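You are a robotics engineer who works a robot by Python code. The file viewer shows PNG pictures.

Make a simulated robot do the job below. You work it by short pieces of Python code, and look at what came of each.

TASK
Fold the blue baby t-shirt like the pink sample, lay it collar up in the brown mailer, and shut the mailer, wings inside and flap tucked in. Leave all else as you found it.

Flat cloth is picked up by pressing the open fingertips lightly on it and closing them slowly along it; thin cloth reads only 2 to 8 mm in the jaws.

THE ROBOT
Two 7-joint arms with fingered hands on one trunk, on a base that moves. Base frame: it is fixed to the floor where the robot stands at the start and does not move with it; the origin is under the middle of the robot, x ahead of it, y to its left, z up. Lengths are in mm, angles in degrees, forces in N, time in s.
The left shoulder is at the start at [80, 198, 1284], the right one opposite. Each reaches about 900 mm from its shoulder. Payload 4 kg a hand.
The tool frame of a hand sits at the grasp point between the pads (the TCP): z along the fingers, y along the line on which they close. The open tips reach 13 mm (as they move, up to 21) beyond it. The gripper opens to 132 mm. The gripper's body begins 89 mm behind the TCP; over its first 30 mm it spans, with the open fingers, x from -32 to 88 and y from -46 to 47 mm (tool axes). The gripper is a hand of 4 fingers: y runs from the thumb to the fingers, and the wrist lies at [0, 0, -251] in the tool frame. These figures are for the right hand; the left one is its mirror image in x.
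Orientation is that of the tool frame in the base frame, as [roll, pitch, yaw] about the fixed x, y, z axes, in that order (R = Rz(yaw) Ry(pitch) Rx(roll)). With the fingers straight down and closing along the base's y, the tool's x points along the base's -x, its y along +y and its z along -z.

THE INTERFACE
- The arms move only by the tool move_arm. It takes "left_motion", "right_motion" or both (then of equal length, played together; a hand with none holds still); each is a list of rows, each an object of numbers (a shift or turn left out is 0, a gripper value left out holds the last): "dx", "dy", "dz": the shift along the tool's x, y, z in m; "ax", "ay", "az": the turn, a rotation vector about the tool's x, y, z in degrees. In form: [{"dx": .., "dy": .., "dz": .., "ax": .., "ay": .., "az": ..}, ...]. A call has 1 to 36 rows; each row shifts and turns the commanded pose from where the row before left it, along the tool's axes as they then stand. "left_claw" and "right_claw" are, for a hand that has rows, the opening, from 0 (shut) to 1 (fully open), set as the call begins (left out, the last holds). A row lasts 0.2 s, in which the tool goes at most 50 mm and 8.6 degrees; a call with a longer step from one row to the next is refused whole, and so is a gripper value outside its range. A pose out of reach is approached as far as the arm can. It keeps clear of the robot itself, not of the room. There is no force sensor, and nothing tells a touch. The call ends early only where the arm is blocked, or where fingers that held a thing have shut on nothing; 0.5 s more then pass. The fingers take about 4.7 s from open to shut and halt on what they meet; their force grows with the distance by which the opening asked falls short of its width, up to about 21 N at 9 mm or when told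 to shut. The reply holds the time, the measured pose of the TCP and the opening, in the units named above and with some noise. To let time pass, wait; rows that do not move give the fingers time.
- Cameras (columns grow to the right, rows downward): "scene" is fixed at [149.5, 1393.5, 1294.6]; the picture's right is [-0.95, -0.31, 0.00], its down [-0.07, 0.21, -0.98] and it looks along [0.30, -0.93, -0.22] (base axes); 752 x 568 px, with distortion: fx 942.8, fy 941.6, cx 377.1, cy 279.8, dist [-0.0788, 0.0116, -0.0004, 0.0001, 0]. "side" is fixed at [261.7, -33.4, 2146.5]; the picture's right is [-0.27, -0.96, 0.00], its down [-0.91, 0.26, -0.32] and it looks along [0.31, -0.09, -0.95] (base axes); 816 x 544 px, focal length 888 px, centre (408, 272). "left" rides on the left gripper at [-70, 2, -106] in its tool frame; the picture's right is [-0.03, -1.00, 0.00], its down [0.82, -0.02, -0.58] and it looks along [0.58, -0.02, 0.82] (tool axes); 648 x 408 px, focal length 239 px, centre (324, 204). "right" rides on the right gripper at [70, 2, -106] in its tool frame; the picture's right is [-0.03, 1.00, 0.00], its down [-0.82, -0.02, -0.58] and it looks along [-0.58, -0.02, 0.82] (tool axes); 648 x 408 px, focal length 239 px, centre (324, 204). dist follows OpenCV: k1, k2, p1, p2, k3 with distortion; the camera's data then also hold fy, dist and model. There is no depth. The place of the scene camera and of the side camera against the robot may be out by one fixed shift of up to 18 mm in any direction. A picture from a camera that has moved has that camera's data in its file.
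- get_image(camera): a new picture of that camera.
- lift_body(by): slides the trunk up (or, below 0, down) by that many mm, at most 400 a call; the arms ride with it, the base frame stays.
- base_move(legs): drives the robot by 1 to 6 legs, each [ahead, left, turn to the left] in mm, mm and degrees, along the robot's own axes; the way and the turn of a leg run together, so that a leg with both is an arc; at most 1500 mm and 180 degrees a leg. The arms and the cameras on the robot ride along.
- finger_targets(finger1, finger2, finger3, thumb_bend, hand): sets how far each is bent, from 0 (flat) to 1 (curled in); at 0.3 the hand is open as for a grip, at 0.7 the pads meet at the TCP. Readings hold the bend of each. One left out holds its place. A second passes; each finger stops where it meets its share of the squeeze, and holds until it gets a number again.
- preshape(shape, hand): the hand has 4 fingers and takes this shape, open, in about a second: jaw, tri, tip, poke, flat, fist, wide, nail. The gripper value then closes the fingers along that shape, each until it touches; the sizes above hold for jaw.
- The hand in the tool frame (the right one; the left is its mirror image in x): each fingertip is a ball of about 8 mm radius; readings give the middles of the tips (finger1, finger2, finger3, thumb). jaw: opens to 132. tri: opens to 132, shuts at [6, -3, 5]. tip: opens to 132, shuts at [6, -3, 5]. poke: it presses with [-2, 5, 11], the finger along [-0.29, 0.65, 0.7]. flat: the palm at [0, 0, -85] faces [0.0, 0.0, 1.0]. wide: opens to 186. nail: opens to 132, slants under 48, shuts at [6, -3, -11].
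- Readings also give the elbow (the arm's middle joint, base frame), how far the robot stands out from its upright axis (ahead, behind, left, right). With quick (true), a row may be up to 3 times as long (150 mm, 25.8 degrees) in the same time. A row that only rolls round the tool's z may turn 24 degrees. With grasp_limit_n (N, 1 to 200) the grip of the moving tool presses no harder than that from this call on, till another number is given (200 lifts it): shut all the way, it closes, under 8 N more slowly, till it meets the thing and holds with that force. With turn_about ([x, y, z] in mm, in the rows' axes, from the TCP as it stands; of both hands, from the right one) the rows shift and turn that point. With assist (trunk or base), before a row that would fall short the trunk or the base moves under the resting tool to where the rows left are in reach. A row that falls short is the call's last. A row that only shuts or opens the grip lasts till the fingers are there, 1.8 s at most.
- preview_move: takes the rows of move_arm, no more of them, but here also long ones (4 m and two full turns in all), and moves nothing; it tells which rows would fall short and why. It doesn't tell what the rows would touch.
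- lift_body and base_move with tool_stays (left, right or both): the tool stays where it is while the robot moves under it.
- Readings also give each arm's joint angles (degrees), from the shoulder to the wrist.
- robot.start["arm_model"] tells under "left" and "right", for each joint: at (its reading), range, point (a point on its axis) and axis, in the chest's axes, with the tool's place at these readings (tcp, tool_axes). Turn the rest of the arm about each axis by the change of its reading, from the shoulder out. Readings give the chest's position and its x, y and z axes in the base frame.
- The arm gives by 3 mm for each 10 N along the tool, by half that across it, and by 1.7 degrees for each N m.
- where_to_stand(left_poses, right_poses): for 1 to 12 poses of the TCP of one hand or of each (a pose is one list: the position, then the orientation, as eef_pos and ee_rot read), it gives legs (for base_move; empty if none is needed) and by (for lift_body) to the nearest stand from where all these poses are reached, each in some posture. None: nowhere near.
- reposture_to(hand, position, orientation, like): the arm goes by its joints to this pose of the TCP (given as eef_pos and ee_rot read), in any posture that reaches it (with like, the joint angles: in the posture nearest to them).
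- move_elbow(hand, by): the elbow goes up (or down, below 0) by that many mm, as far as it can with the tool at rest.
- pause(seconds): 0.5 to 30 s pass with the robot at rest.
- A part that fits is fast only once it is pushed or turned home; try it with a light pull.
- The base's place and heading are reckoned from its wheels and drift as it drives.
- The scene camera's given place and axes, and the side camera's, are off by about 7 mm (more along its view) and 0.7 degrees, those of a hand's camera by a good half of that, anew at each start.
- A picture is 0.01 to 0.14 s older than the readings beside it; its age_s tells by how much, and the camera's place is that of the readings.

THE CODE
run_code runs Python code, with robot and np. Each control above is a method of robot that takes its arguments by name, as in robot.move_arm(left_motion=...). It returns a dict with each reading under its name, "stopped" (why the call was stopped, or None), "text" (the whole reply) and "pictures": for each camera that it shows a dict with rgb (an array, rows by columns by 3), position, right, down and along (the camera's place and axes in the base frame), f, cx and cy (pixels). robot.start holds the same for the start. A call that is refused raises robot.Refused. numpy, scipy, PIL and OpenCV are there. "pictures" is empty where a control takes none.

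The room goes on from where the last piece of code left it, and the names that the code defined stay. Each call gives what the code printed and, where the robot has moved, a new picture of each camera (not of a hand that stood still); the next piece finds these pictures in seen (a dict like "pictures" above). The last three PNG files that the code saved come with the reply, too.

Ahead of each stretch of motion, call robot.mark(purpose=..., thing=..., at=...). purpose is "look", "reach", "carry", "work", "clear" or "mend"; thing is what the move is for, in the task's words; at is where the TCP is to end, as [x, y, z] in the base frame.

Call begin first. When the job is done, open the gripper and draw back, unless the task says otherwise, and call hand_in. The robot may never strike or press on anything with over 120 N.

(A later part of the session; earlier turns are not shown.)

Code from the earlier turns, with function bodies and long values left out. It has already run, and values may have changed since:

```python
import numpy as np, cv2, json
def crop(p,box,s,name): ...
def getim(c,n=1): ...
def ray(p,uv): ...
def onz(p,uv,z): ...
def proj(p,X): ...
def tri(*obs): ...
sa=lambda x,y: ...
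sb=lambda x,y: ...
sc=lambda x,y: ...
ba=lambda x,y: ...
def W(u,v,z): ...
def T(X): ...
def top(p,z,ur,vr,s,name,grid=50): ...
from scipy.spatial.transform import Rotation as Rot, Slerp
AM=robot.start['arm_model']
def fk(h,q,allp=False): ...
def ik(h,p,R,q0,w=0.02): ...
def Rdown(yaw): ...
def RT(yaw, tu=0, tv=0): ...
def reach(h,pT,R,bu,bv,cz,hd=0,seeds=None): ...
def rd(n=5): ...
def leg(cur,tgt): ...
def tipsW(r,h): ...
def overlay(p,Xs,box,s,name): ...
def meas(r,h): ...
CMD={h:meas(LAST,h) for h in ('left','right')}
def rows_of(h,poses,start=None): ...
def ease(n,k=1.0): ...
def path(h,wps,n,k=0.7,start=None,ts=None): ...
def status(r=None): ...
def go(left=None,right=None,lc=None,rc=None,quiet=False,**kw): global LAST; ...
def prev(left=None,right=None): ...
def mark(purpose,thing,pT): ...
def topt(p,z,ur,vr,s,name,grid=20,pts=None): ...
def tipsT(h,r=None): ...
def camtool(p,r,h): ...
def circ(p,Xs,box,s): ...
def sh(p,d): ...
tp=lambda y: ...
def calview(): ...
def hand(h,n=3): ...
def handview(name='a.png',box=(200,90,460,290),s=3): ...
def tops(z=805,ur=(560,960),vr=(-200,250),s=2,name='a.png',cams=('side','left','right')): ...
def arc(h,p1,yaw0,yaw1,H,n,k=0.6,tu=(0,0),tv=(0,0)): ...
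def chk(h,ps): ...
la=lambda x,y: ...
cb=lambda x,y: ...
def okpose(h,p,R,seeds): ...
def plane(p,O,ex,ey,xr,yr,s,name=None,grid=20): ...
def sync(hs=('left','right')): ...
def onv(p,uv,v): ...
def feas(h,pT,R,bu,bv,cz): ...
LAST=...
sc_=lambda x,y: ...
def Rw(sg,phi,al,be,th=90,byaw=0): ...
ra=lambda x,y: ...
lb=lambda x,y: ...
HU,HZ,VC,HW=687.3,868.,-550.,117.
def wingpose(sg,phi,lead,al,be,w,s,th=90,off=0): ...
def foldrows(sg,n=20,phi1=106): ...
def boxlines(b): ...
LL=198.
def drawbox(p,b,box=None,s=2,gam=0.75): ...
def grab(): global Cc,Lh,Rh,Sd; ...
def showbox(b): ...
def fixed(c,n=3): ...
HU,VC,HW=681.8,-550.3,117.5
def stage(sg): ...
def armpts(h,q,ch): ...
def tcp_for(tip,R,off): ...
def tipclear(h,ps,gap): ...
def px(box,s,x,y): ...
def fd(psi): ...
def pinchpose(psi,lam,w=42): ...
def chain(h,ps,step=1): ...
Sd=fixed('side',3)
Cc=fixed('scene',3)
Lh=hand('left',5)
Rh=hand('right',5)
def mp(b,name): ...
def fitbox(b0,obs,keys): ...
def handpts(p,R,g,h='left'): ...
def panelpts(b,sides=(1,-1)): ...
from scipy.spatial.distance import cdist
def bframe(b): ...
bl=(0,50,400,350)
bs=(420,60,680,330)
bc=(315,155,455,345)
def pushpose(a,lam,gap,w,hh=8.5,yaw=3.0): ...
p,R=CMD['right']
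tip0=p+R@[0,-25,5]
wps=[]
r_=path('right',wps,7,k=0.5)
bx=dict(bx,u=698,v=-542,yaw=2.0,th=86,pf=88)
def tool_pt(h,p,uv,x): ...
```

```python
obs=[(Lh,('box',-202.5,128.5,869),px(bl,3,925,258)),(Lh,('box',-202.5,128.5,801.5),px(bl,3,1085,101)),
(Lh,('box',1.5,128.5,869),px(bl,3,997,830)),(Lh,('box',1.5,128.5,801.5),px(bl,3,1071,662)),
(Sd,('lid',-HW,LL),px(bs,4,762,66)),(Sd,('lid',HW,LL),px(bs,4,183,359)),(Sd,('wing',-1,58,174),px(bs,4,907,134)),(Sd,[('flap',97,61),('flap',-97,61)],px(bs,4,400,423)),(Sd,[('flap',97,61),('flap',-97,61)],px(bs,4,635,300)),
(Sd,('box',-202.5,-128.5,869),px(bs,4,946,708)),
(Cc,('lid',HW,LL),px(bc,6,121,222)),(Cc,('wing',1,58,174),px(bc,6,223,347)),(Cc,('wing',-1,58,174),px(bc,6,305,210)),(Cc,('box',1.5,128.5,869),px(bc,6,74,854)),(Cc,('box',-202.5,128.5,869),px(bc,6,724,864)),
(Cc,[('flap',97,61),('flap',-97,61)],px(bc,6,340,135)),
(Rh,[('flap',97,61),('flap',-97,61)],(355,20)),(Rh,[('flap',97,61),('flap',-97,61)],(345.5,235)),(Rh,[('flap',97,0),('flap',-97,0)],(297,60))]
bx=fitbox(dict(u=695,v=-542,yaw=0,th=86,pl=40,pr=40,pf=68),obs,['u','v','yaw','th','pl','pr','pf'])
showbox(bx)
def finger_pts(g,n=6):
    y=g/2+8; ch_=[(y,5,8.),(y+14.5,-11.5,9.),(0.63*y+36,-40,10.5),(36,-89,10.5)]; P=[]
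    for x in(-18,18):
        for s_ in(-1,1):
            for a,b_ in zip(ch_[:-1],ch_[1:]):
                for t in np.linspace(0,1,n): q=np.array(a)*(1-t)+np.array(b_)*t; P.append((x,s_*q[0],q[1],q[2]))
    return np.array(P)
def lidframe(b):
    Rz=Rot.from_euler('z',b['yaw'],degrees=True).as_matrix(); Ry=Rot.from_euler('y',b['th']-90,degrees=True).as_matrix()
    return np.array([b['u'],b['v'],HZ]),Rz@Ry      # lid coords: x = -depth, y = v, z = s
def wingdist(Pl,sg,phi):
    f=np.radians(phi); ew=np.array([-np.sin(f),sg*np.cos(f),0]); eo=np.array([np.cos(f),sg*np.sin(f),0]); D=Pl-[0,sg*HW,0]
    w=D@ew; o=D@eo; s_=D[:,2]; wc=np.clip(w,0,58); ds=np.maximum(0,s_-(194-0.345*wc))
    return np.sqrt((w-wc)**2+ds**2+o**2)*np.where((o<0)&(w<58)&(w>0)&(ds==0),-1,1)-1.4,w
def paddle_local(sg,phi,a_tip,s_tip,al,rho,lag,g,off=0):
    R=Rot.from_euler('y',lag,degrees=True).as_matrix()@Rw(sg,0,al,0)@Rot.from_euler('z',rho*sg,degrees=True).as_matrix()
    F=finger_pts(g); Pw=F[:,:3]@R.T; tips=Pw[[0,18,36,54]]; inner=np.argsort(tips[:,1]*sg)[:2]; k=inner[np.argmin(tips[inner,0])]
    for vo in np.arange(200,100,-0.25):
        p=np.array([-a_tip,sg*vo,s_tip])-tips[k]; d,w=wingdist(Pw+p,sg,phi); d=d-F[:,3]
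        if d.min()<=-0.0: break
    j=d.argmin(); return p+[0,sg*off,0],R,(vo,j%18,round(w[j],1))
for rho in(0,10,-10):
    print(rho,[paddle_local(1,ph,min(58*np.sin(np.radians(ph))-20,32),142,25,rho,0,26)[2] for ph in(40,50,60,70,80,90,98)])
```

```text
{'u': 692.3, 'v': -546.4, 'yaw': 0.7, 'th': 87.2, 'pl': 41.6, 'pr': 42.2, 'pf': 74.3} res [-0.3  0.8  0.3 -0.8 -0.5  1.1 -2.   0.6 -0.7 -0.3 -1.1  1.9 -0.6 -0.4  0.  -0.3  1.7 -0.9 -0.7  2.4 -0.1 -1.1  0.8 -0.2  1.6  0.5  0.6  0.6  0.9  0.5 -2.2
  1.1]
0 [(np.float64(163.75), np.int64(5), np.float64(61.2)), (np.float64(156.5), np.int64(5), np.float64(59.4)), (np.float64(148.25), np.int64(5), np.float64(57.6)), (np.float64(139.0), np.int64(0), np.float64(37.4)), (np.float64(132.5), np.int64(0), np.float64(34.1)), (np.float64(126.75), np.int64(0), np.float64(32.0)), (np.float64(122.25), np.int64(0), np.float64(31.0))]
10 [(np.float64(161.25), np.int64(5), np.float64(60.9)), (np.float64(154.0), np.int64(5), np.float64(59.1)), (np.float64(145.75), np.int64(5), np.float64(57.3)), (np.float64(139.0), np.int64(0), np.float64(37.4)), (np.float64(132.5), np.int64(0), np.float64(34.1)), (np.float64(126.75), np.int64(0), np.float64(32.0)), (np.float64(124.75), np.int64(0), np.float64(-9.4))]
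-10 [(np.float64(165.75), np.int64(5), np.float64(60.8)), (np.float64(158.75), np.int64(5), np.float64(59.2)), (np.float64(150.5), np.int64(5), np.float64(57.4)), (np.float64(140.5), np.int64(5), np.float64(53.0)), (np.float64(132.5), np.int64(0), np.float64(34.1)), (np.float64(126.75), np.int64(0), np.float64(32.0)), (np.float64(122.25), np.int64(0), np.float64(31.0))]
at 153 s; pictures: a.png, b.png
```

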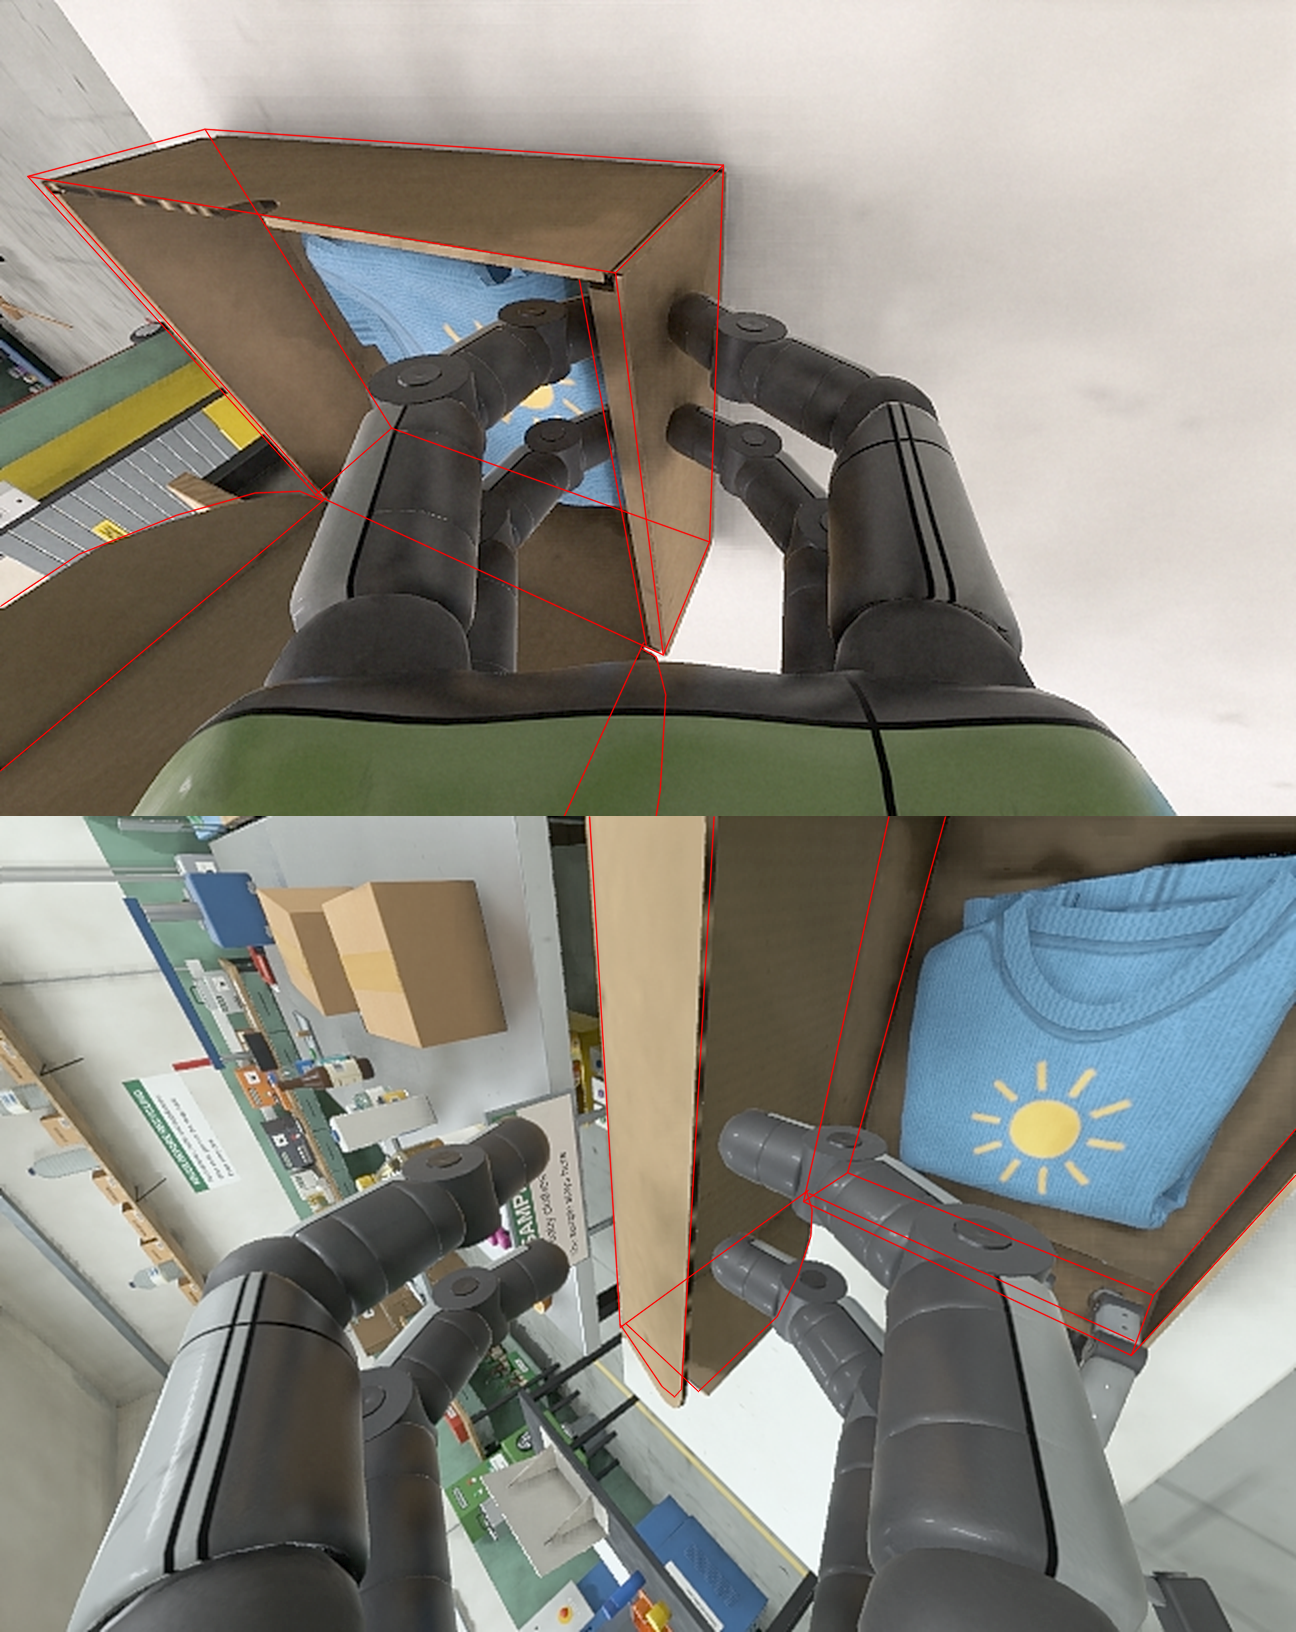

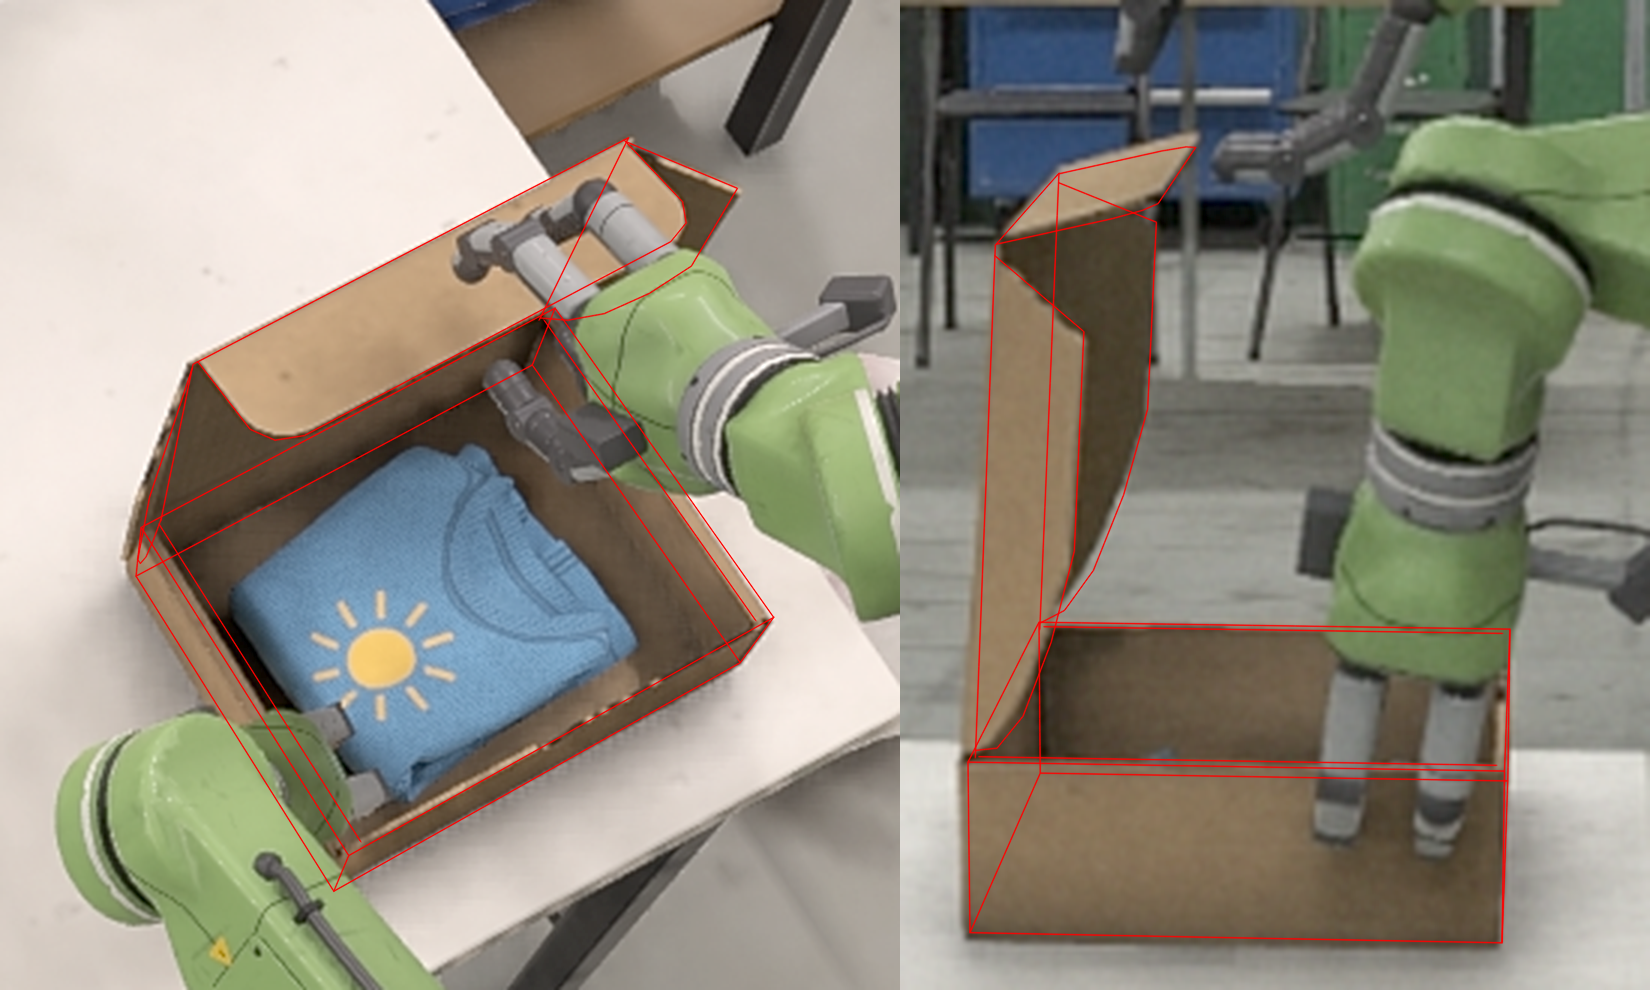

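```python
ch=T(LAST['chest position']); GP=26; AL=25; RHO=4; ST=142
def paddle(sg,b,phi,a_tip,lag=0,off=0,al=None):
    p,R,info=paddle_local(sg,phi,a_tip,ST,al or AL,RHO,lag,GP,off); O_,M_=lidframe(b); return O_+M_@p,M_@R
def boxpts(b):
    P=[]
    for y in(-128.5,-124,-119.5,119.5,124,128.5):
        for x in np.linspace(-202.5,1.5,52):
            for z in ((869,860,850,840,830) if abs(y)>128 else (869,)): P.append((x,y,z))
    for x in(-202.5,1.5):
        for y in np.linspace(-128.5,128.5,65):
            for z in(869,863,857,850,843,835): P.append((x,y,z))
    Rz=Rot.from_euler('z',b['yaw'],degrees=True).as_matrix(); return np.array(P)@Rz.T+[b['u'],b['v'],0]
def clear_f(p,R,g,P):
    F=finger_pts(g,8); return (cdist(p+F[:,:3]@R.T,P).min(1)-F[:,3]).min()
BP=boxpts(bx)
for h,sg in(('left',1),('right',-1)):
    ps=[paddle(sg,bx,42,19,0,10),paddle(sg,bx,70,32),paddle(sg,bx,98,32)]
    for th in(75,60,45,35,30,27,24): ps.append(paddle(sg,dict(bx,th=th),98,32,15*(87-th)/60))
    print(h,[round(clear_f(p,R,GP,BP),1) for p,R in ps[-4:]]); chain(h,ps)
# later poses
for lean in(15,25):
    Rb=Rot.from_euler('y',-lean,degrees=True).as_matrix()@Rot.from_euler('x',-10,degrees=True).as_matrix()@Rdown(0)
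    print('backstop',lean); chain('left',[paddle(1,dict(bx,th=27),98,32,15),(np.array([640,-440,950.]),RT(45,-30,15)),(np.array([bx['u']+28,bx['v']+65,862]),Rb)])
for lam,yw in((50,0),(50,15),(40,15)):
    Rp=Rot.from_euler('z',yw,degrees=True).as_matrix()@RT(90,-lam)
    print('push',lam,yw); chain('right',[paddle(-1,dict(bx,th=27),98,32,15),(np.array([bx['u']-225,bx['v']-60,965]),Rp),(np.array([bx['u']-200,bx['v'],950]),Rp),(np.array([bx['u']-203,bx['v'],868]),Rp)])
```

```text
left [np.float64(43.9), np.float64(33.1), np.float64(25.0), np.float64(16.9)]
0 [  12.4   14.7   50.7   35.3   71.3 -127.9 -145.5] 0.0 elbow [ 374.5 -317.8 1213.5] wrist [ 674.  -252.  1234.8]
1 [   9.1    8.9   54.7   38.6   71.3 -127.8 -141.9] 0.0 elbow [ 359.3 -332.7 1204.9] wrist [ 661.4 -284.6 1234.1]
2 [   7.2    8.3   55.    39.2   70.7 -126.8 -140.7] 0.0 elbow [ 358.1 -339.3 1203.7] wrist [ 661.6 -301.4 1234.1]
3 [   8.1   -8.    58.4   56.4   67.8 -120.6 -147.1] 0.0 elbow [ 297.  -344.8 1167.7] wrist [ 596.6 -302.2 1221.6]
4 [   9.7  -22.8   55.2   74.6   62.3 -107.  -160.3] 0.0 elbow [ 224.  -353.7 1135.8] wrist [ 522.2 -303.1 1190.5]
5 [  11.6  -14.2   13.5  109.1   60.5  -96.4 -171. ] 0.1 elbow [ 162.2 -364.5 1081.9] wrist [ 457.1 -303.9 1143.8]
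6 [   8.3   -6.2  -11.9  125.3   53.3  -88.4 -171. ] 28.2 elbow [ 133.8 -368.2 1075.3] wrist [ 420.6 -304.1 1105.3]
7 [   4.9   -9.3  -11.9  125.9   46.4  -80.4 -171. ] 42.7 elbow [ 115.7 -367.6 1077.7] wrist [ 404.6 -303.8 1084.2]
8 [   2.   -11.7  -11.6  125.7   40.6  -73.3 -171. ] 50.4 elbow [ 102.1 -365.3 1080.1] wrist [ 395.9 -303.6 1071. ]
9 [  -1.5  -14.2  -12.   125.1   33.5  -63.9 -171. ] 56.8 elbow [  86.4 -360.9 1083.6] wrist [ 387.7 -303.2 1057.5]
right [np.float64(43.9), np.float64(33.1), np.float64(25.0), np.float64(16.9)]
0 [  9.2  15.5  49.1  36.3 160.5 127.1 -54.6] 0.0 elbow [ 378.8 -792.2 1212.1] wrist [ 681.2 -841.2 1234.8]
1 [  5.8  10.4  51.9  40.6 160.4 127.4 -50.9] 0.0 elbow [ 363.9 -778.  1201.7] wrist [ 667.8 -808.9 1234.1]
2 [  3.9  10.   51.7  41.4 160.9 126.6 -48.5] 0.0 elbow [ 363.  -771.4 1200. ] wrist [ 667.6 -792.1 1234.1]
3 [  4.6  -2.   45.6  66.9 163.  124.3 -48.3] 0.0 elbow [ 305.2 -769.1 1148.7] wrist [ 602.6 -792.9 1221.6]
4 [  4.5  13.3 -11.7 117.4 163.  122.4 -48.2] 10.0 elbow [ 248.8 -764.3 1082.9] wrist [ 528.2 -793.8 1190.5]
5 [ -0.2   3.2 -12.1 125.8 163.  107.6 -41.5] 41.0 elbow [ 188.2 -758.  1073.9] wrist [ 463.1 -794.6 1143.8]
6 [ -6.6  -5.1 -12.5 128.3 163.   88.6 -29.7] 60.1 elbow [ 138.4 -761.6 1074.8] wrist [ 426.6 -795.3 1105.3]
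7 [-11.  -10.9 -11.5 127.1 163.   73.4 -19.6] 66.8 elbow [ 107.9 -770.  1079.1] wrist [ 410.6 -796.  1084.2]
8 [-13.5 -14.2 -11.4 125.4 163.   62.6 -12.7] 69.2 elbow [  90.4 -777.  1083.1] wrist [ 401.9 -796.4 1071. ]
9 [-15.3 -15.8 -13.6 124.2 163.   51.9  -6.1] 70.5 elbow [  76.1 -783.6 1087.4] wrist [ 393.8 -797.  1057.5]
backstop 15
0 [   1.9  -11.6  -11.8  125.8   40.5  -73.1 -171. ] 50.4 elbow [ 101.8 -365.2 1080.2] wrist [ 395.9 -303.6 1071. ]
1 [  -8.2   12.9  -12.   116.8   41.9 -111.9 -171. ] 47.6 elbow [ 244.6 -373.8 1082.1] wrist [ 516.  -378.  1159.2]
2 [ -13.2   36.   -12.2   90.5   75.6 -162.2 -171. ] 177.7 elbow [ 363.4 -408.5 1138.2] wrist [ 656.3 -437.8 1100.8]
backstop 25
0 [   1.9  -11.6  -11.8  125.8   40.5  -73.1 -171. ] 50.4 elbow [ 101.8 -365.2 1080.2] wrist [ 395.9 -303.6 1071. ]
1 [  -8.2   12.9  -12.   116.8   41.9 -111.9 -171. ] 47.6 elbow [ 244.6 -373.8 1082.1] wrist [ 516.  -378.  1159.2]
2 [  -5.5   72.7  -25.     3.  -163.    39.6 -119.4] 67.5 elbow [ 476.7 -392.5 1277.2] wrist [ 615.8 -437.8 1086. ]
push 50 0
0 [-13.5 -14.  -12.1 125.7 163.   62.3 -12.4] 69.2 elbow [  89.9 -777.2 1083.3] wrist [ 401.9 -796.4 1071. ]
1 [-55.2 -21.3 -11.3 135.  113.5  87.2  31.3] 0.0 elbow [ 100.4 -857.3 1095.6] wrist [ 275.  -606.4 1126.3]
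2 [-58.4 -10.2 -11.  124.2 111.1  90.2  32.2] 0.0 elbow [ 139.6 -806.4 1078.1] wrist [ 300.  -546.4 1111.3]
3 [-59.   -7.8 -15.6 111.  112.   76.8  49.1] 0.0 elbow [ 140.4 -806.3 1078.2] wrist [ 297.  -546.4 1029.3]
push 50 15
0 [-13.5 -14.  -12.1 125.7 163.   62.3 -12.4] 69.2 elbow [  89.9 -777.2 1083.3] wrist [ 401.9 -796.4 1071. ]
1 [-42.3 -27.4 -11.9 138.8 137.1  65.3  15.4] 0.0 elbow [  54.4 -862.6 1110.9] wrist [ 281.6 -656.2 1126.3]
2 [-49.8 -16.5 -11.2 129.1 130.2  71.3  20.1] 0.0 elbow [ 108.6 -829.9 1086.6] wrist [ 306.6 -596.2 1111.3]
3 [-50.4 -13.9 -15.7 115.7 128.5  56.3  35.8] 0.0 elbow [ 110.9 -828.8 1086.1] wrist [ 303.6 -596.2 1029.3]
push 40 15
0 [-13.5 -14.  -12.1 125.7 163.   62.3 -12.4] 69.2 elbow [  89.9 -777.2 1083.3] wrist [ 401.9 -796.4 1071. ]
1 [-37.7 -22.5  -9.  139.8 140.4  84.5  -1.6] 0.0 elbow [  73.3 -832.4 1095.9] wrist [ 311.5 -648.2 1157.3]
2 [-45.5 -12.3  -8.9 129.7 134.5  87.7   4.4] 0.0 elbow [ 125.6 -802.6 1079.3] wrist [ 336.5 -588.2 1142.3]
3 [-46.  -11.4 -13.3 117.6 138.2  69.7  17.6] 0.0 elbow [ 120.5 -808.8 1080.7] wrist [ 333.5 -588.2 1060.3]
at 153 s; pictures: none, as the robot has not moved
```

```python
def tip_pose(sg,b,a_tip,vo,s_tip,al,lag,rho,g=GP):
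    R=Rot.from_euler('y',lag,degrees=True).as_matrix()@Rw(sg,0,al,0)@Rot.from_euler('z',rho*sg,degrees=True).as_matrix()
    p=np.array([-a_tip,sg*vo,s_tip])-R@np.array([18*sg,g/2+8,5]); O_,M_=lidframe(b); return O_+M_@p,M_@R
def margin(h,q):
    rg=np.array(AM[h]['range']); return np.minimum(q-rg[:,0],rg[:,1]-q)
Q0={}
for h,sg in(('left',1),('right',-1)):
    p,R=tip_pose(sg,bx,32,122.3,ST,25,0,4); print(p,paddle(sg,bx,98,32)[0])
    Q0[h],e=ik(h,p-ch,R,np.array(LAST[h+'_joint angles'],float)); print(h,Q0[h],e)
for al1 in(25,40,50,60):
    for lag1 in(0,15,30,45):
        out=[]
        for h,sg in(('left',1),('right',-1)):
            q=Q0[h].copy(); em=0; mm=999; eu=999
            for t in np.linspace(0.1,1,10):
                p,R=tip_pose(sg,dict(bx,th=87-60*t),32,122.3,ST,25+(al1-25)*t,lag1*t,4*(1-t))
                q,e=ik(h,p-ch,R,q); em=max(em,e); mm=min(mm,margin(h,q)[4:].min()); eu=min(eu,(fk(h,q,True)[2][3]+ch)[0])
            out.append(f"{h} err {em:4.1f} wristmargin {mm:4.0f} elbow u {eu:4.0f} q {np.round(q)}")
        print(al1,lag1,' | '.join(out))
```

```text
[ 674.  -407.3 1006.9] [ 674.  -407.3 1006.9]
left [   7.2    8.1   55.7   38.3   70.4 -126.4 -141.1] 0.014490591968152243
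[ 677.4 -686.  1006.9] [ 677.4 -685.9 1006.9]
right [  3.9   9.7  52.8  40.2 161.2 126.  -48.4] 0.02122413284497816
25 0 left err 64.2 wristmargin    1 elbow u   42 q [ -10.  -22.  -13.  120.   12.  -26. -171.] | right err 68.9 wristmargin    1 elbow u   47 q [-16. -16. -25. 122. 163.  17.  15.]
25 15 left err 43.9 wristmargin    1 elbow u  103 q [   4.  -12.  -12.  125.   44.  -74. -171.] | right err 69.5 wristmargin    1 elbow u   90 q [-14. -14. -12. 126. 163.  62.  -8.]
25 30 left err  2.6 wristmargin    1 elbow u  146 q [  12.   -5.  -11.  118.   59.  -92. -171.] | right err 50.6 wristmargin    1 elbow u  168 q [ -2.  -0. -12. 123. 163. 101. -34.]
25 45 left err  0.0 wristmargin    9 elbow u  197 q [  11.  -27.   52.   71.   59. -101. -163.] | right err 20.4 wristmargin    1 elbow u  215 q [  4.   8. -12. 113. 163. 118. -43.]
40 0 left err 118.2 wristmargin    1 elbow u  137 q [  11.   -5.  -12.  126.   64.  -91. -171.] | right err 116.7 wristmargin    1 elbow u   49 q [-18. -16. -25. 116. 163.   4.  24.]
40 15 left err 69.9 wristmargin    1 elbow u  168 q [  18.   -0.  -13.  117.   77. -104. -171.] | right err 124.0 wristmargin    1 elbow u  158 q [ -5.  -1. -14. 127. 163.  99. -37.]
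40 30 left err 22.3 wristmargin    1 elbow u  187 q [  20.    3.  -12.  109.   80. -107. -171.] | right err 92.7 wristmargin    1 elbow u  225 q [  8.   9. -12. 115. 163. 127. -59.]
40 45 left err  0.0 wristmargin    1 elbow u  221 q [  19.  -19.   47.   62.   77. -107. -171.] | right err 60.4 wristmargin    1 elbow u  252 q [ 11.  14. -12. 105. 163. 134. -60.]
50 0 left err 123.6 wristmargin    1 elbow u  190 q [  26.    5.  -12.  113.  101. -124. -171.] | right err 164.0 wristmargin    1 elbow u  221 q [  31.   14.  -12.  100.  163.  163. -133.]
50 15 left err 77.2 wristmargin    1 elbow u  199 q [  24.    6.  -12.  108.   95. -118. -171.] | right err 138.5 wristmargin    1 elbow u  245 q [  23.   15.  -13.  104.  163.  154. -105.]
50 30 left err 31.4 wristmargin    1 elbow u  212 q [  23.    8.  -12.  100.   93. -116. -171.] | right err 108.4 wristmargin    1 elbow u  259 q [ 18.  16. -12. 102. 163. 147. -86.]
50 45 left err  0.0 wristmargin    1 elbow u  240 q [  22.   -6.   28.   66.   90. -115. -171.] | right err 79.4 wristmargin    1 elbow u  275 q [ 16.  19. -12.  95. 163. 147. -77.]
60 0 left err 120.5 wristmargin    1 elbow u  212 q [  32.   12.  -12.   99.  123. -143. -171.] | right err 150.4 wristmargin    1 elbow u  261 q [  29.   19.  -12.   87.  163.  163. -142.]
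60 15 left err 80.4 wristmargin    1 elbow u  220 q [  28.   11.  -12.   97.  110. -130. -171.] | right err 130.1 wristmargin    1 elbow u  269 q [  27.   20.  -13.   87.  163.  163. -127.]
60 30 left err 39.0 wristmargin    1 elbow u  233 q [  26.   13.  -12.   89.  105. -125. -171.] | right err 110.5 wristmargin    1 elbow u  280 q [  25.   21.  -12.   85.  163.  162. -112.]
60 45 left err  0.1 wristmargin    1 elbow u  261 q [  25.   12.   -2.   73.  102. -123. -171.] | right err 90.1 wristmargin    1 elbow u  292 q [ 22.  23. -12.  82. 163. 158. -96.]
at 153 s; pictures: none, as the robot has not moved
```

```python
for al0,al1 in((20,20),(18,15),(15,10)):
    for lag1 in(25,35,45,55):
      for rho1 in(0,-10):
        out=[]
        for h,sg in(('left',1),('right',-1)):
            q=Q0[h].copy(); em=0; mm=999; eu=999
            for t in np.linspace(0,1,9):
                p,R=tip_pose(sg,dict(bx,th=87-60*t),32,122.3,ST,al0+(al1-al0)*t,lag1*t,rho1*t)
                q,e=ik(h,p-ch,R,q); em=max(em,e); mm=min(mm,margin(h,q)[4:].min()); eu=min(eu,(fk(h,q,True)[2][3]+ch)[0])
            out.append(f"{h} err {em:4.1f} wm {mm:3.0f} eu {eu:4.0f} q {np.round(q)}")
        print(al0,al1,lag1,rho1,' | '.join(out))
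```

```text
20 20 25 0 left err  7.2 wm   1 eu  121 q [   8.   -9.  -12.  123.   48.  -82. -171.] | right err 41.9 wm   1 eu  133 q [ -7.  -6. -12. 125. 163.  86. -24.]
20 20 25 -10 left err  0.0 wm   1 eu  116 q [  10.  -35.   36.   93.   50.  -75. -171.] | right err 43.4 wm   1 eu  131 q [ -6.  -7. -12. 125. 163.  86. -14.]
20 20 35 0 left err  0.0 wm   3 eu  153 q [   8.  -34.   48.   82.   50.  -87. -169.] | right err 25.2 wm   1 eu  172 q [ -1.   0. -12. 121. 163. 102. -34.]
20 20 35 -10 left err  0.0 wm  11 eu  151 q [   9.  -35.   50.   81.   50.  -86. -161.] | right err 26.3 wm   1 eu  170 q [ -1.   0. -12. 121. 163. 102. -24.]
20 20 45 0 left err  0.0 wm  13 eu  191 q [   7.  -28.   53.   74.   53. -100. -159.] | right err  5.3 wm   1 eu  204 q [  2.   6. -12. 115. 163. 113. -39.]
20 20 45 -10 left err  0.0 wm  22 eu  188 q [   8.  -30.   54.   73.   53.  -99. -150.] | right err  6.0 wm   1 eu  201 q [  3.   5. -12. 115. 163. 113. -30.]
20 20 55 0 left err  0.0 wm  22 eu  231 q [   6.  -21.   55.   63.   57. -111. -150.] | right err  0.0 wm   1 eu  236 q [  3. -16.  45.  71. 163. 114. -40.]
20 20 55 -10 left err  0.0 wm  31 eu  228 q [   7.  -23.   57.   62.   56. -110. -141.] | right err  0.0 wm   1 eu  233 q [  3. -17.  45.  72. 163. 114. -30.]
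18 15 25 0 left err  0.1 wm   1 eu  110 q [   4.  -28.   22.  105.   40.  -75. -171.] | right err 24.2 wm   1 eu  123 q [ -7.  -8. -12. 125. 163.  82. -21.]
18 15 25 -10 left err  0.0 wm   6 eu  108 q [   5.  -40.   44.   90.   40.  -69. -166.] | right err 25.7 wm   1 eu  121 q [ -7.  -8. -12. 125. 163.  81. -11.]
18 15 35 0 left err  0.0 wm   8 eu  147 q [   4.  -35.   48.   85.   42.  -85. -164.] | right err  8.7 wm   1 eu  161 q [ -2.  -2. -12. 122. 163.  97. -30.]
18 15 35 -10 left err  0.0 wm  17 eu  144 q [   5.  -36.   50.   84.   42.  -85. -155.] | right err  9.8 wm   1 eu  158 q [ -2.  -2. -12. 122. 163.  97. -21.]
18 15 45 0 left err  0.0 wm  17 eu  187 q [   4.  -29.   53.   76.   46.  -99. -155.] | right err  0.0 wm   1 eu  193 q [ -1. -22.  39.  85. 163. 103. -34.]
18 15 45 -10 left err  0.0 wm  26 eu  184 q [   4.  -31.   54.   75.   46.  -98. -146.] | right err  0.0 wm   1 eu  190 q [  0. -21.  37.  87. 163. 103. -24.]
18 15 55 0 left err  0.0 wm  26 eu  229 q [   3.  -22.   56.   65.   51. -111. -146.] | right err  0.0 wm   5 eu  234 q [ -1. -21.  56.  64. 159. 110. -36.]
18 15 55 -10 left err  0.0 wm  35 eu  226 q [   4.  -24.   58.   64.   51. -110. -137.] | right err  0.0 wm   5 eu  230 q [ -0. -21.  55.  65. 159. 110. -26.]
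15 10 25 0 left err  0.0 wm   6 eu  105 q [  -1.  -40.   43.   93.   30.  -68. -166.] | right err  6.3 wm   1 eu  115 q [ -7.  -9. -12. 125. 163.  78. -19.]
15 10 25 -10 left err  0.0 wm  14 eu  103 q [   0.  -41.   44.   92.   30.  -67. -158.] | right err  7.7 wm   1 eu  113 q [ -7. -10. -12. 125. 163.  78.  -9.]
15 10 35 0 left err  0.0 wm  14 eu  143 q [  -0.  -36.   48.   86.   34.  -85. -158.] | right err  0.0 wm   1 eu  150 q [ -5. -30.  40.  92. 163.  87. -24.]
15 10 35 -10 left err  0.0 wm  23 eu  140 q [   0.  -37.   50.   86.   35.  -84. -149.] | right err  0.0 wm   1 eu  147 q [ -4. -28.  36.  95. 163.  88. -15.]
15 10 45 0 left err  0.0 wm  22 eu  185 q [  -0.  -30.   53.   77.   40.  -99. -150.] | right err  0.0 wm   5 eu  191 q [ -4. -29.  54.  75. 159.  98. -28.]
15 10 45 -10 left err  0.0 wm  31 eu  182 q [   0.  -31.   55.   76.   40.  -98. -141.] | right err  0.0 wm   5 eu  187 q [ -4. -29.  53.  76. 159.  98. -18.]
15 10 55 0 left err  0.0 wm  29 eu  228 q [  -0.  -23.   56.   66.   46. -112. -143.] | right err  0.0 wm  10 eu  233 q [ -4. -22.  56.  64. 154. 111. -32.]
15 10 55 -10 left err  0.0 wm  36 eu  225 q [   0.  -24.   58.   65.   46. -111. -134.] | right err  0.0 wm  10 eu  230 q [ -3. -22.  56.  66. 154. 111. -23.]
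at 153 s; pictures: none, as the robot has not moved
```

```python
GP=34; ST=146
def panelpts(b):
    P=[]
    for sg in(1,-1):
        for w in np.linspace(0,58,9):
            s0=np.interp(w,[0,14,30,46,58],[3,7,23,55,92])
            for s_ in np.arange(194-0.345*w,s0,-5): P.append(mp(b,('wing',sg,w,s_)))
    for y in np.linspace(-115,115,47):
        for w in np.linspace(0,61,9): P.append(mp(b,('flap',y,w)))
        for s_ in np.linspace(5,195,25): P.append(mp(b,('lid',y,s_)))
    return np.array(P)
def bodypts(h):
    sg=-1 if h=='left' else 1; P=[]
    for z in(-92,-110,-130,-170):
        for x in(-33,0,33):
            for y in(-46,-23,0,23,46): P.append((x,y,z))
    for y in(-18,0,18):
        P+=[(sg*88,y,-106),(sg*70,y,-88),(sg*85,y,-92),(sg*50,y,-105),(-sg*57,y,-112),(-sg*57,y,-150)]
    return np.array(P,float)
def clear_b(h,p,R,P): return cdist(p+bodypts(h)@R.T,P).min()
def pad(sg,b,phi,a_tip,al,rho,lag=0,off=0):
    p,R,info=paddle_local(sg,phi,a_tip,ST,al,rho,lag,GP,off); O_,M_=lidframe(b); return O_+M_@p,M_@R
PP=np.vstack([panelpts(bx),boxpts(bx)])
SL=pad(1,bx,42,20,14,2,0,12); SR=pad(-1,bx,42,20,14,2,0,12); print(SL[0],SR[0])
pL,RL=CMD['left']; pR,RR=CMD['right']
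sl=Slerp([0,1],Rot.from_matrix([RL,SL[1]])); sr=Slerp([0,1],Rot.from_matrix([RR,SR[1]]))
N=18
l=path('left',[(pL+[0,1.5,4],RL),(pL+[3,16,42],sl(0.14).as_matrix()),(np.array([600,-352,962.]),sl(0.6).as_matrix()),(SL[0]+[-14,9,-7],sl(0.92).as_matrix()),SL],N,k=0.35,ts=[0.1,0.3,0.62,0.87,1.0])
r_=path('right',[(np.array([618,-640,1122.]),sr(0.35).as_matrix()),(np.array([650,-735,1088.]),sr(0.7).as_matrix()),(SR[0]+[-2,-7,24],sr(0.95).as_matrix()),SR],N,k=0.5,ts=[0.3,0.62,0.87,1.0])
chk('left',l); chk('right',r_); t=prev(l,r_)
for i in range(N):
    gl=min(GP,10+5.6*(i+1)); print(i,l[i][0],round(clear_f(*l[i],gl,PP)),round(clear_b('left',*l[i],PP)),'|',r_[i][0],round(clear_f(*r_[i],GP,PP)),round(clear_b('right',*r_[i],PP)))
chain('left',l,6); chain('right',r_,6)
```

```text
[ 688.4 -351.1 1014.8] [ 693.1 -741.7 1014.8]
left 18 max step 25.0 max turn 8.3
right 18 max step 26.7 max turn 3.5
preview: every row is in reach
left fingertips at the last pose, as now bent (base frame): [[737.0, -169.0, 1006.0], [745.0, -203.0, 1014.0], [766.0, -199.0, 1015.0], [758.0, -164.0, 1007.0]]
right fingertips at the last pose, as now bent (base frame): [[822.0, -585.0, 1004.0], [812.0, -552.0, 1013.0], [866.0, -536.0, 1016.0], [876.0, -570.0, 1008.0]]
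0 [ 529.2 -420.4  857.3] 2 76 | [ 615.  -566.6 1112.6] 17 115
1 [ 529.2 -419.5  859.5] 3 79 | [ 615.2 -577.4 1115.9] 19 117
2 [ 529.3 -418.   863.9] 2 78 | [ 615.5 -590.2 1118.7] 21 119
3 [ 529.8 -414.6  873.7] 2 76 | [ 616.1 -604.9 1120.7] 23 122
4 [ 530.9 -409.8  886.9] 11 74 | [ 616.9 -621.2 1121.7] 25 126
5 [ 532.4 -403.9  899.9] 23 72 | [ 617.9 -638.9 1122. ] 25 129
6 [ 538.7 -394.7  912.3] 35 65 | [ 620.7 -660.1 1120. ] 27 129
7 [ 551.1 -382.1  925.3] 51 55 | [ 626.5 -684.8 1114. ] 21 126
8 [ 567.6 -368.8  938.4] 49 49 | [ 634.5 -708.7 1105.3] 26 120
9 [ 585.5 -357.7  951.4] 36 51 | [ 643.5 -727.3 1095.3] 39 116
10 [ 602.5 -351.4  963.9] 26 52 | [ 652.5 -736.6 1085.4] 35 112
11 [ 622.  -347.7  977.1] 24 53 | [ 664.9 -741.9 1073.5] 24 106
12 [ 643.2 -344.8  990.1] 18 60 | [ 678.1 -745.9 1060.3] 18 100
13 [ 661.5 -342.8 1000.7] 12 67 | [ 687.8 -748.2 1047.7] 19 96
14 [ 673.7 -342.1 1007.5] 15 73 | [ 691.4 -748.7 1037. ] 20 93
15 [ 680.8 -343.6 1011.2] 16 75 | [ 692.4 -747.1 1028.1] 18 88
16 [ 685.7 -347.1 1013.7] 15 75 | [ 693.  -744.5 1020.7] 16 80
17 [ 688.4 -351.1 1014.8] 13 74 | [ 693.1 -741.7 1014.8] 13 75
0 [  8.8 -34.1  67.5  49.6  55.5 -95.1 -77.2] 0.0 elbow [ 197.6 -358.7 1153.8] wrist [ 492.9 -313.1 1081.3]
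6 [  11.3  -32.6   73.2   51.2   60.2 -110.7  -89.5] 0.0 elbow [ 214.6 -354.  1167.6] wrist [ 514.9 -293.9 1141. ]
12 [  11.3   -0.    63.5   38.3   63.5 -128.1 -123.4] 0.0 elbow [ 332.4 -330.5 1202.7] wrist [ 632.6 -270.7 1229.7]
17 [   8.2   13.    54.8   36.2   60.9 -128.8 -140.2] 0.0 elbow [ 373.9 -333.7 1219.3] wrist [ 675.7 -290.5 1258.1]
0 [-34.7 -33.7  72.   81.8 128.4  95.1  -0.3] 0.0 elbow [ 201.7 -735.7 1164. ] wrist [ 433.7 -575.2 1285.9]
6 [-11.7 -32.2  83.8  72.8 142.4 116.1 -29.1] 0.0 elbow [ 232.6 -745.  1194.9] wrist [ 499.1 -690.  1337.5]
12 [  5.   -0.1  72.6  37.9 148.2 127.  -49.3] 0.0 elbow [ 339.4 -773.1 1229.3] wrist [ 636.7 -799.1 1302.1]
17 [  5.   12.9  59.7  28.7 151.2 123.9 -48.6] 0.0 elbow [ 376.9 -776.2 1233.7] wrist [ 682.  -802.6 1258.1]
at 153 s; pictures: scene, side
```

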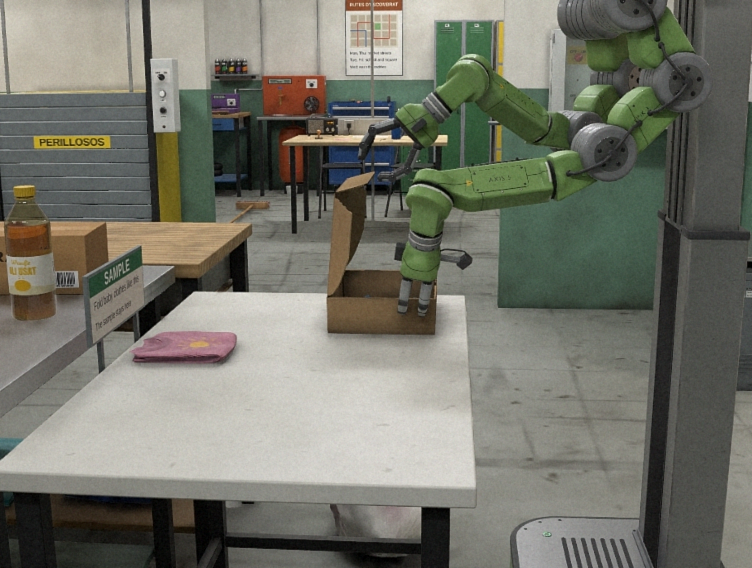

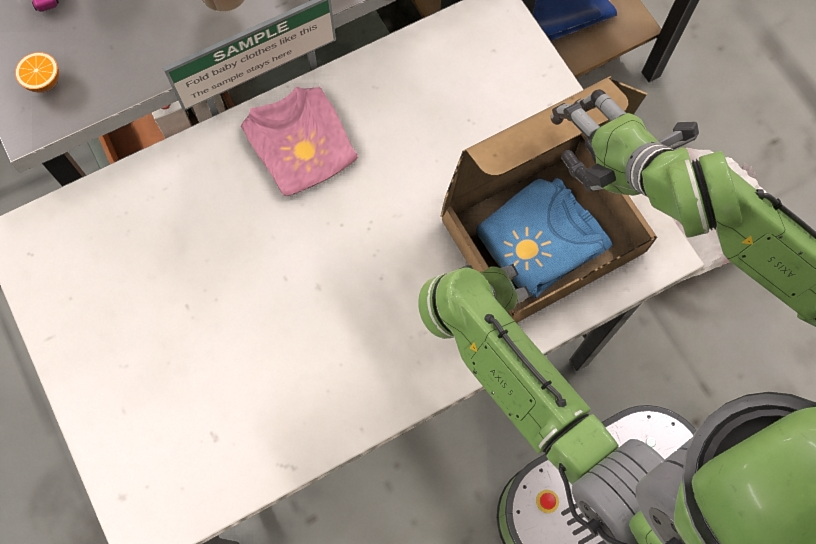

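```python
N=19
l=path('left',[(pL+[0,0,3],RL),(pL+[1,0.5,22],sl(0.06).as_matrix()),(pL+[8,20,54],sl(0.2).as_matrix()),(np.array([600,-350,962.]),sl(0.61).as_matrix()),(SL[0]+[-16,11,-8],sl(0.92).as_matrix()),SL],N,k=0.3,ts=[0.1,0.22,0.35,0.63,0.87,1.0])
r_=path('right',[(np.array([618,-640,1122.]),sr(0.35).as_matrix()),(np.array([650,-735,1088.]),sr(0.7).as_matrix()),(SR[0]+[-2,-7,24],sr(0.95).as_matrix()),SR],N,k=0.5,ts=[0.3,0.62,0.87,1.0])
chk('left',l); chk('right',r_); t=prev(l,r_)
cl=[round(clear_f(*l[i],min(GP,10+5.6*(i+1)),PP)) for i in range(N)]; print(cl)
if 'every row is in reach' in t and min(cl[5:])>=10:
    mark('reach','mailer wings',SR[0])
    r=go(l,r_,lc=GP/132,rc=GP/132,grasp_limit_n=200)
    grab(); showbox(bx)
```

```text
left 19 max step 23.1 max turn 7.9
right 19 max step 25.6 max turn 3.4
preview: every row is in reach
left fingertips at the last pose, as now bent (base frame): [[737.0, -169.0, 1006.0], [744.0, -203.0, 1014.0], [766.0, -198.0, 1016.0], [758.0, -164.0, 1008.0]]
right fingertips at the last pose, as now bent (base frame): [[822.0, -585.0, 1005.0], [812.0, -552.0, 1013.0], [866.0, -536.0, 1016.0], [876.0, -570.0, 1008.0]]
[2, 4, 5, 6, 10, 20, 33, 46, 57, 45, 34, 27, 26, 20, 15, 17, 18, 16, 13]
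NOTE ["left joints allow a turn about the tool's z of: [40.0, -320.0]", "right joints allow a turn about the tool's z of: [230.0, -120.0]"]
left at [ 688.1 -350.5 1014.8] err [-0.2  0.6 -0. ] rot err [-0.2 -0.1 -0.1] gap 33.7 bend [0.6, 0.6, 0.6, 0.6] q [8.2, 11.9, 57.3, 34.9, 61.1, -128.7, -140.6]
   tips [[-17.2, 25.1, 4.7], [18.5, 25.8, 4.3], [17.9, -25.1, 5.0], [-18.0, -24.5, 4.9]]
right at [ 692.1 -741.4 1015.4] err [-1.   0.3  0.6] rot err [-0.2 -0.1 -0.3] gap 34.6 bend [0.6, 0.6, 0.6, 0.59] q [5.1, 11.5, 59.0, 33.0, 149.3, 126.8, -49.5]
   tips [[17.8, 23.7, 5.3], [-18.2, 25.4, 5.5], [-18.0, -24.5, 5.1], [17.5, -24.7, 5.3]]
stopped: None clock 157.6 chest [  92.7 -561.  1410.6]
at 158 s; pictures: scene, right, left, side, a.png, b.png
```

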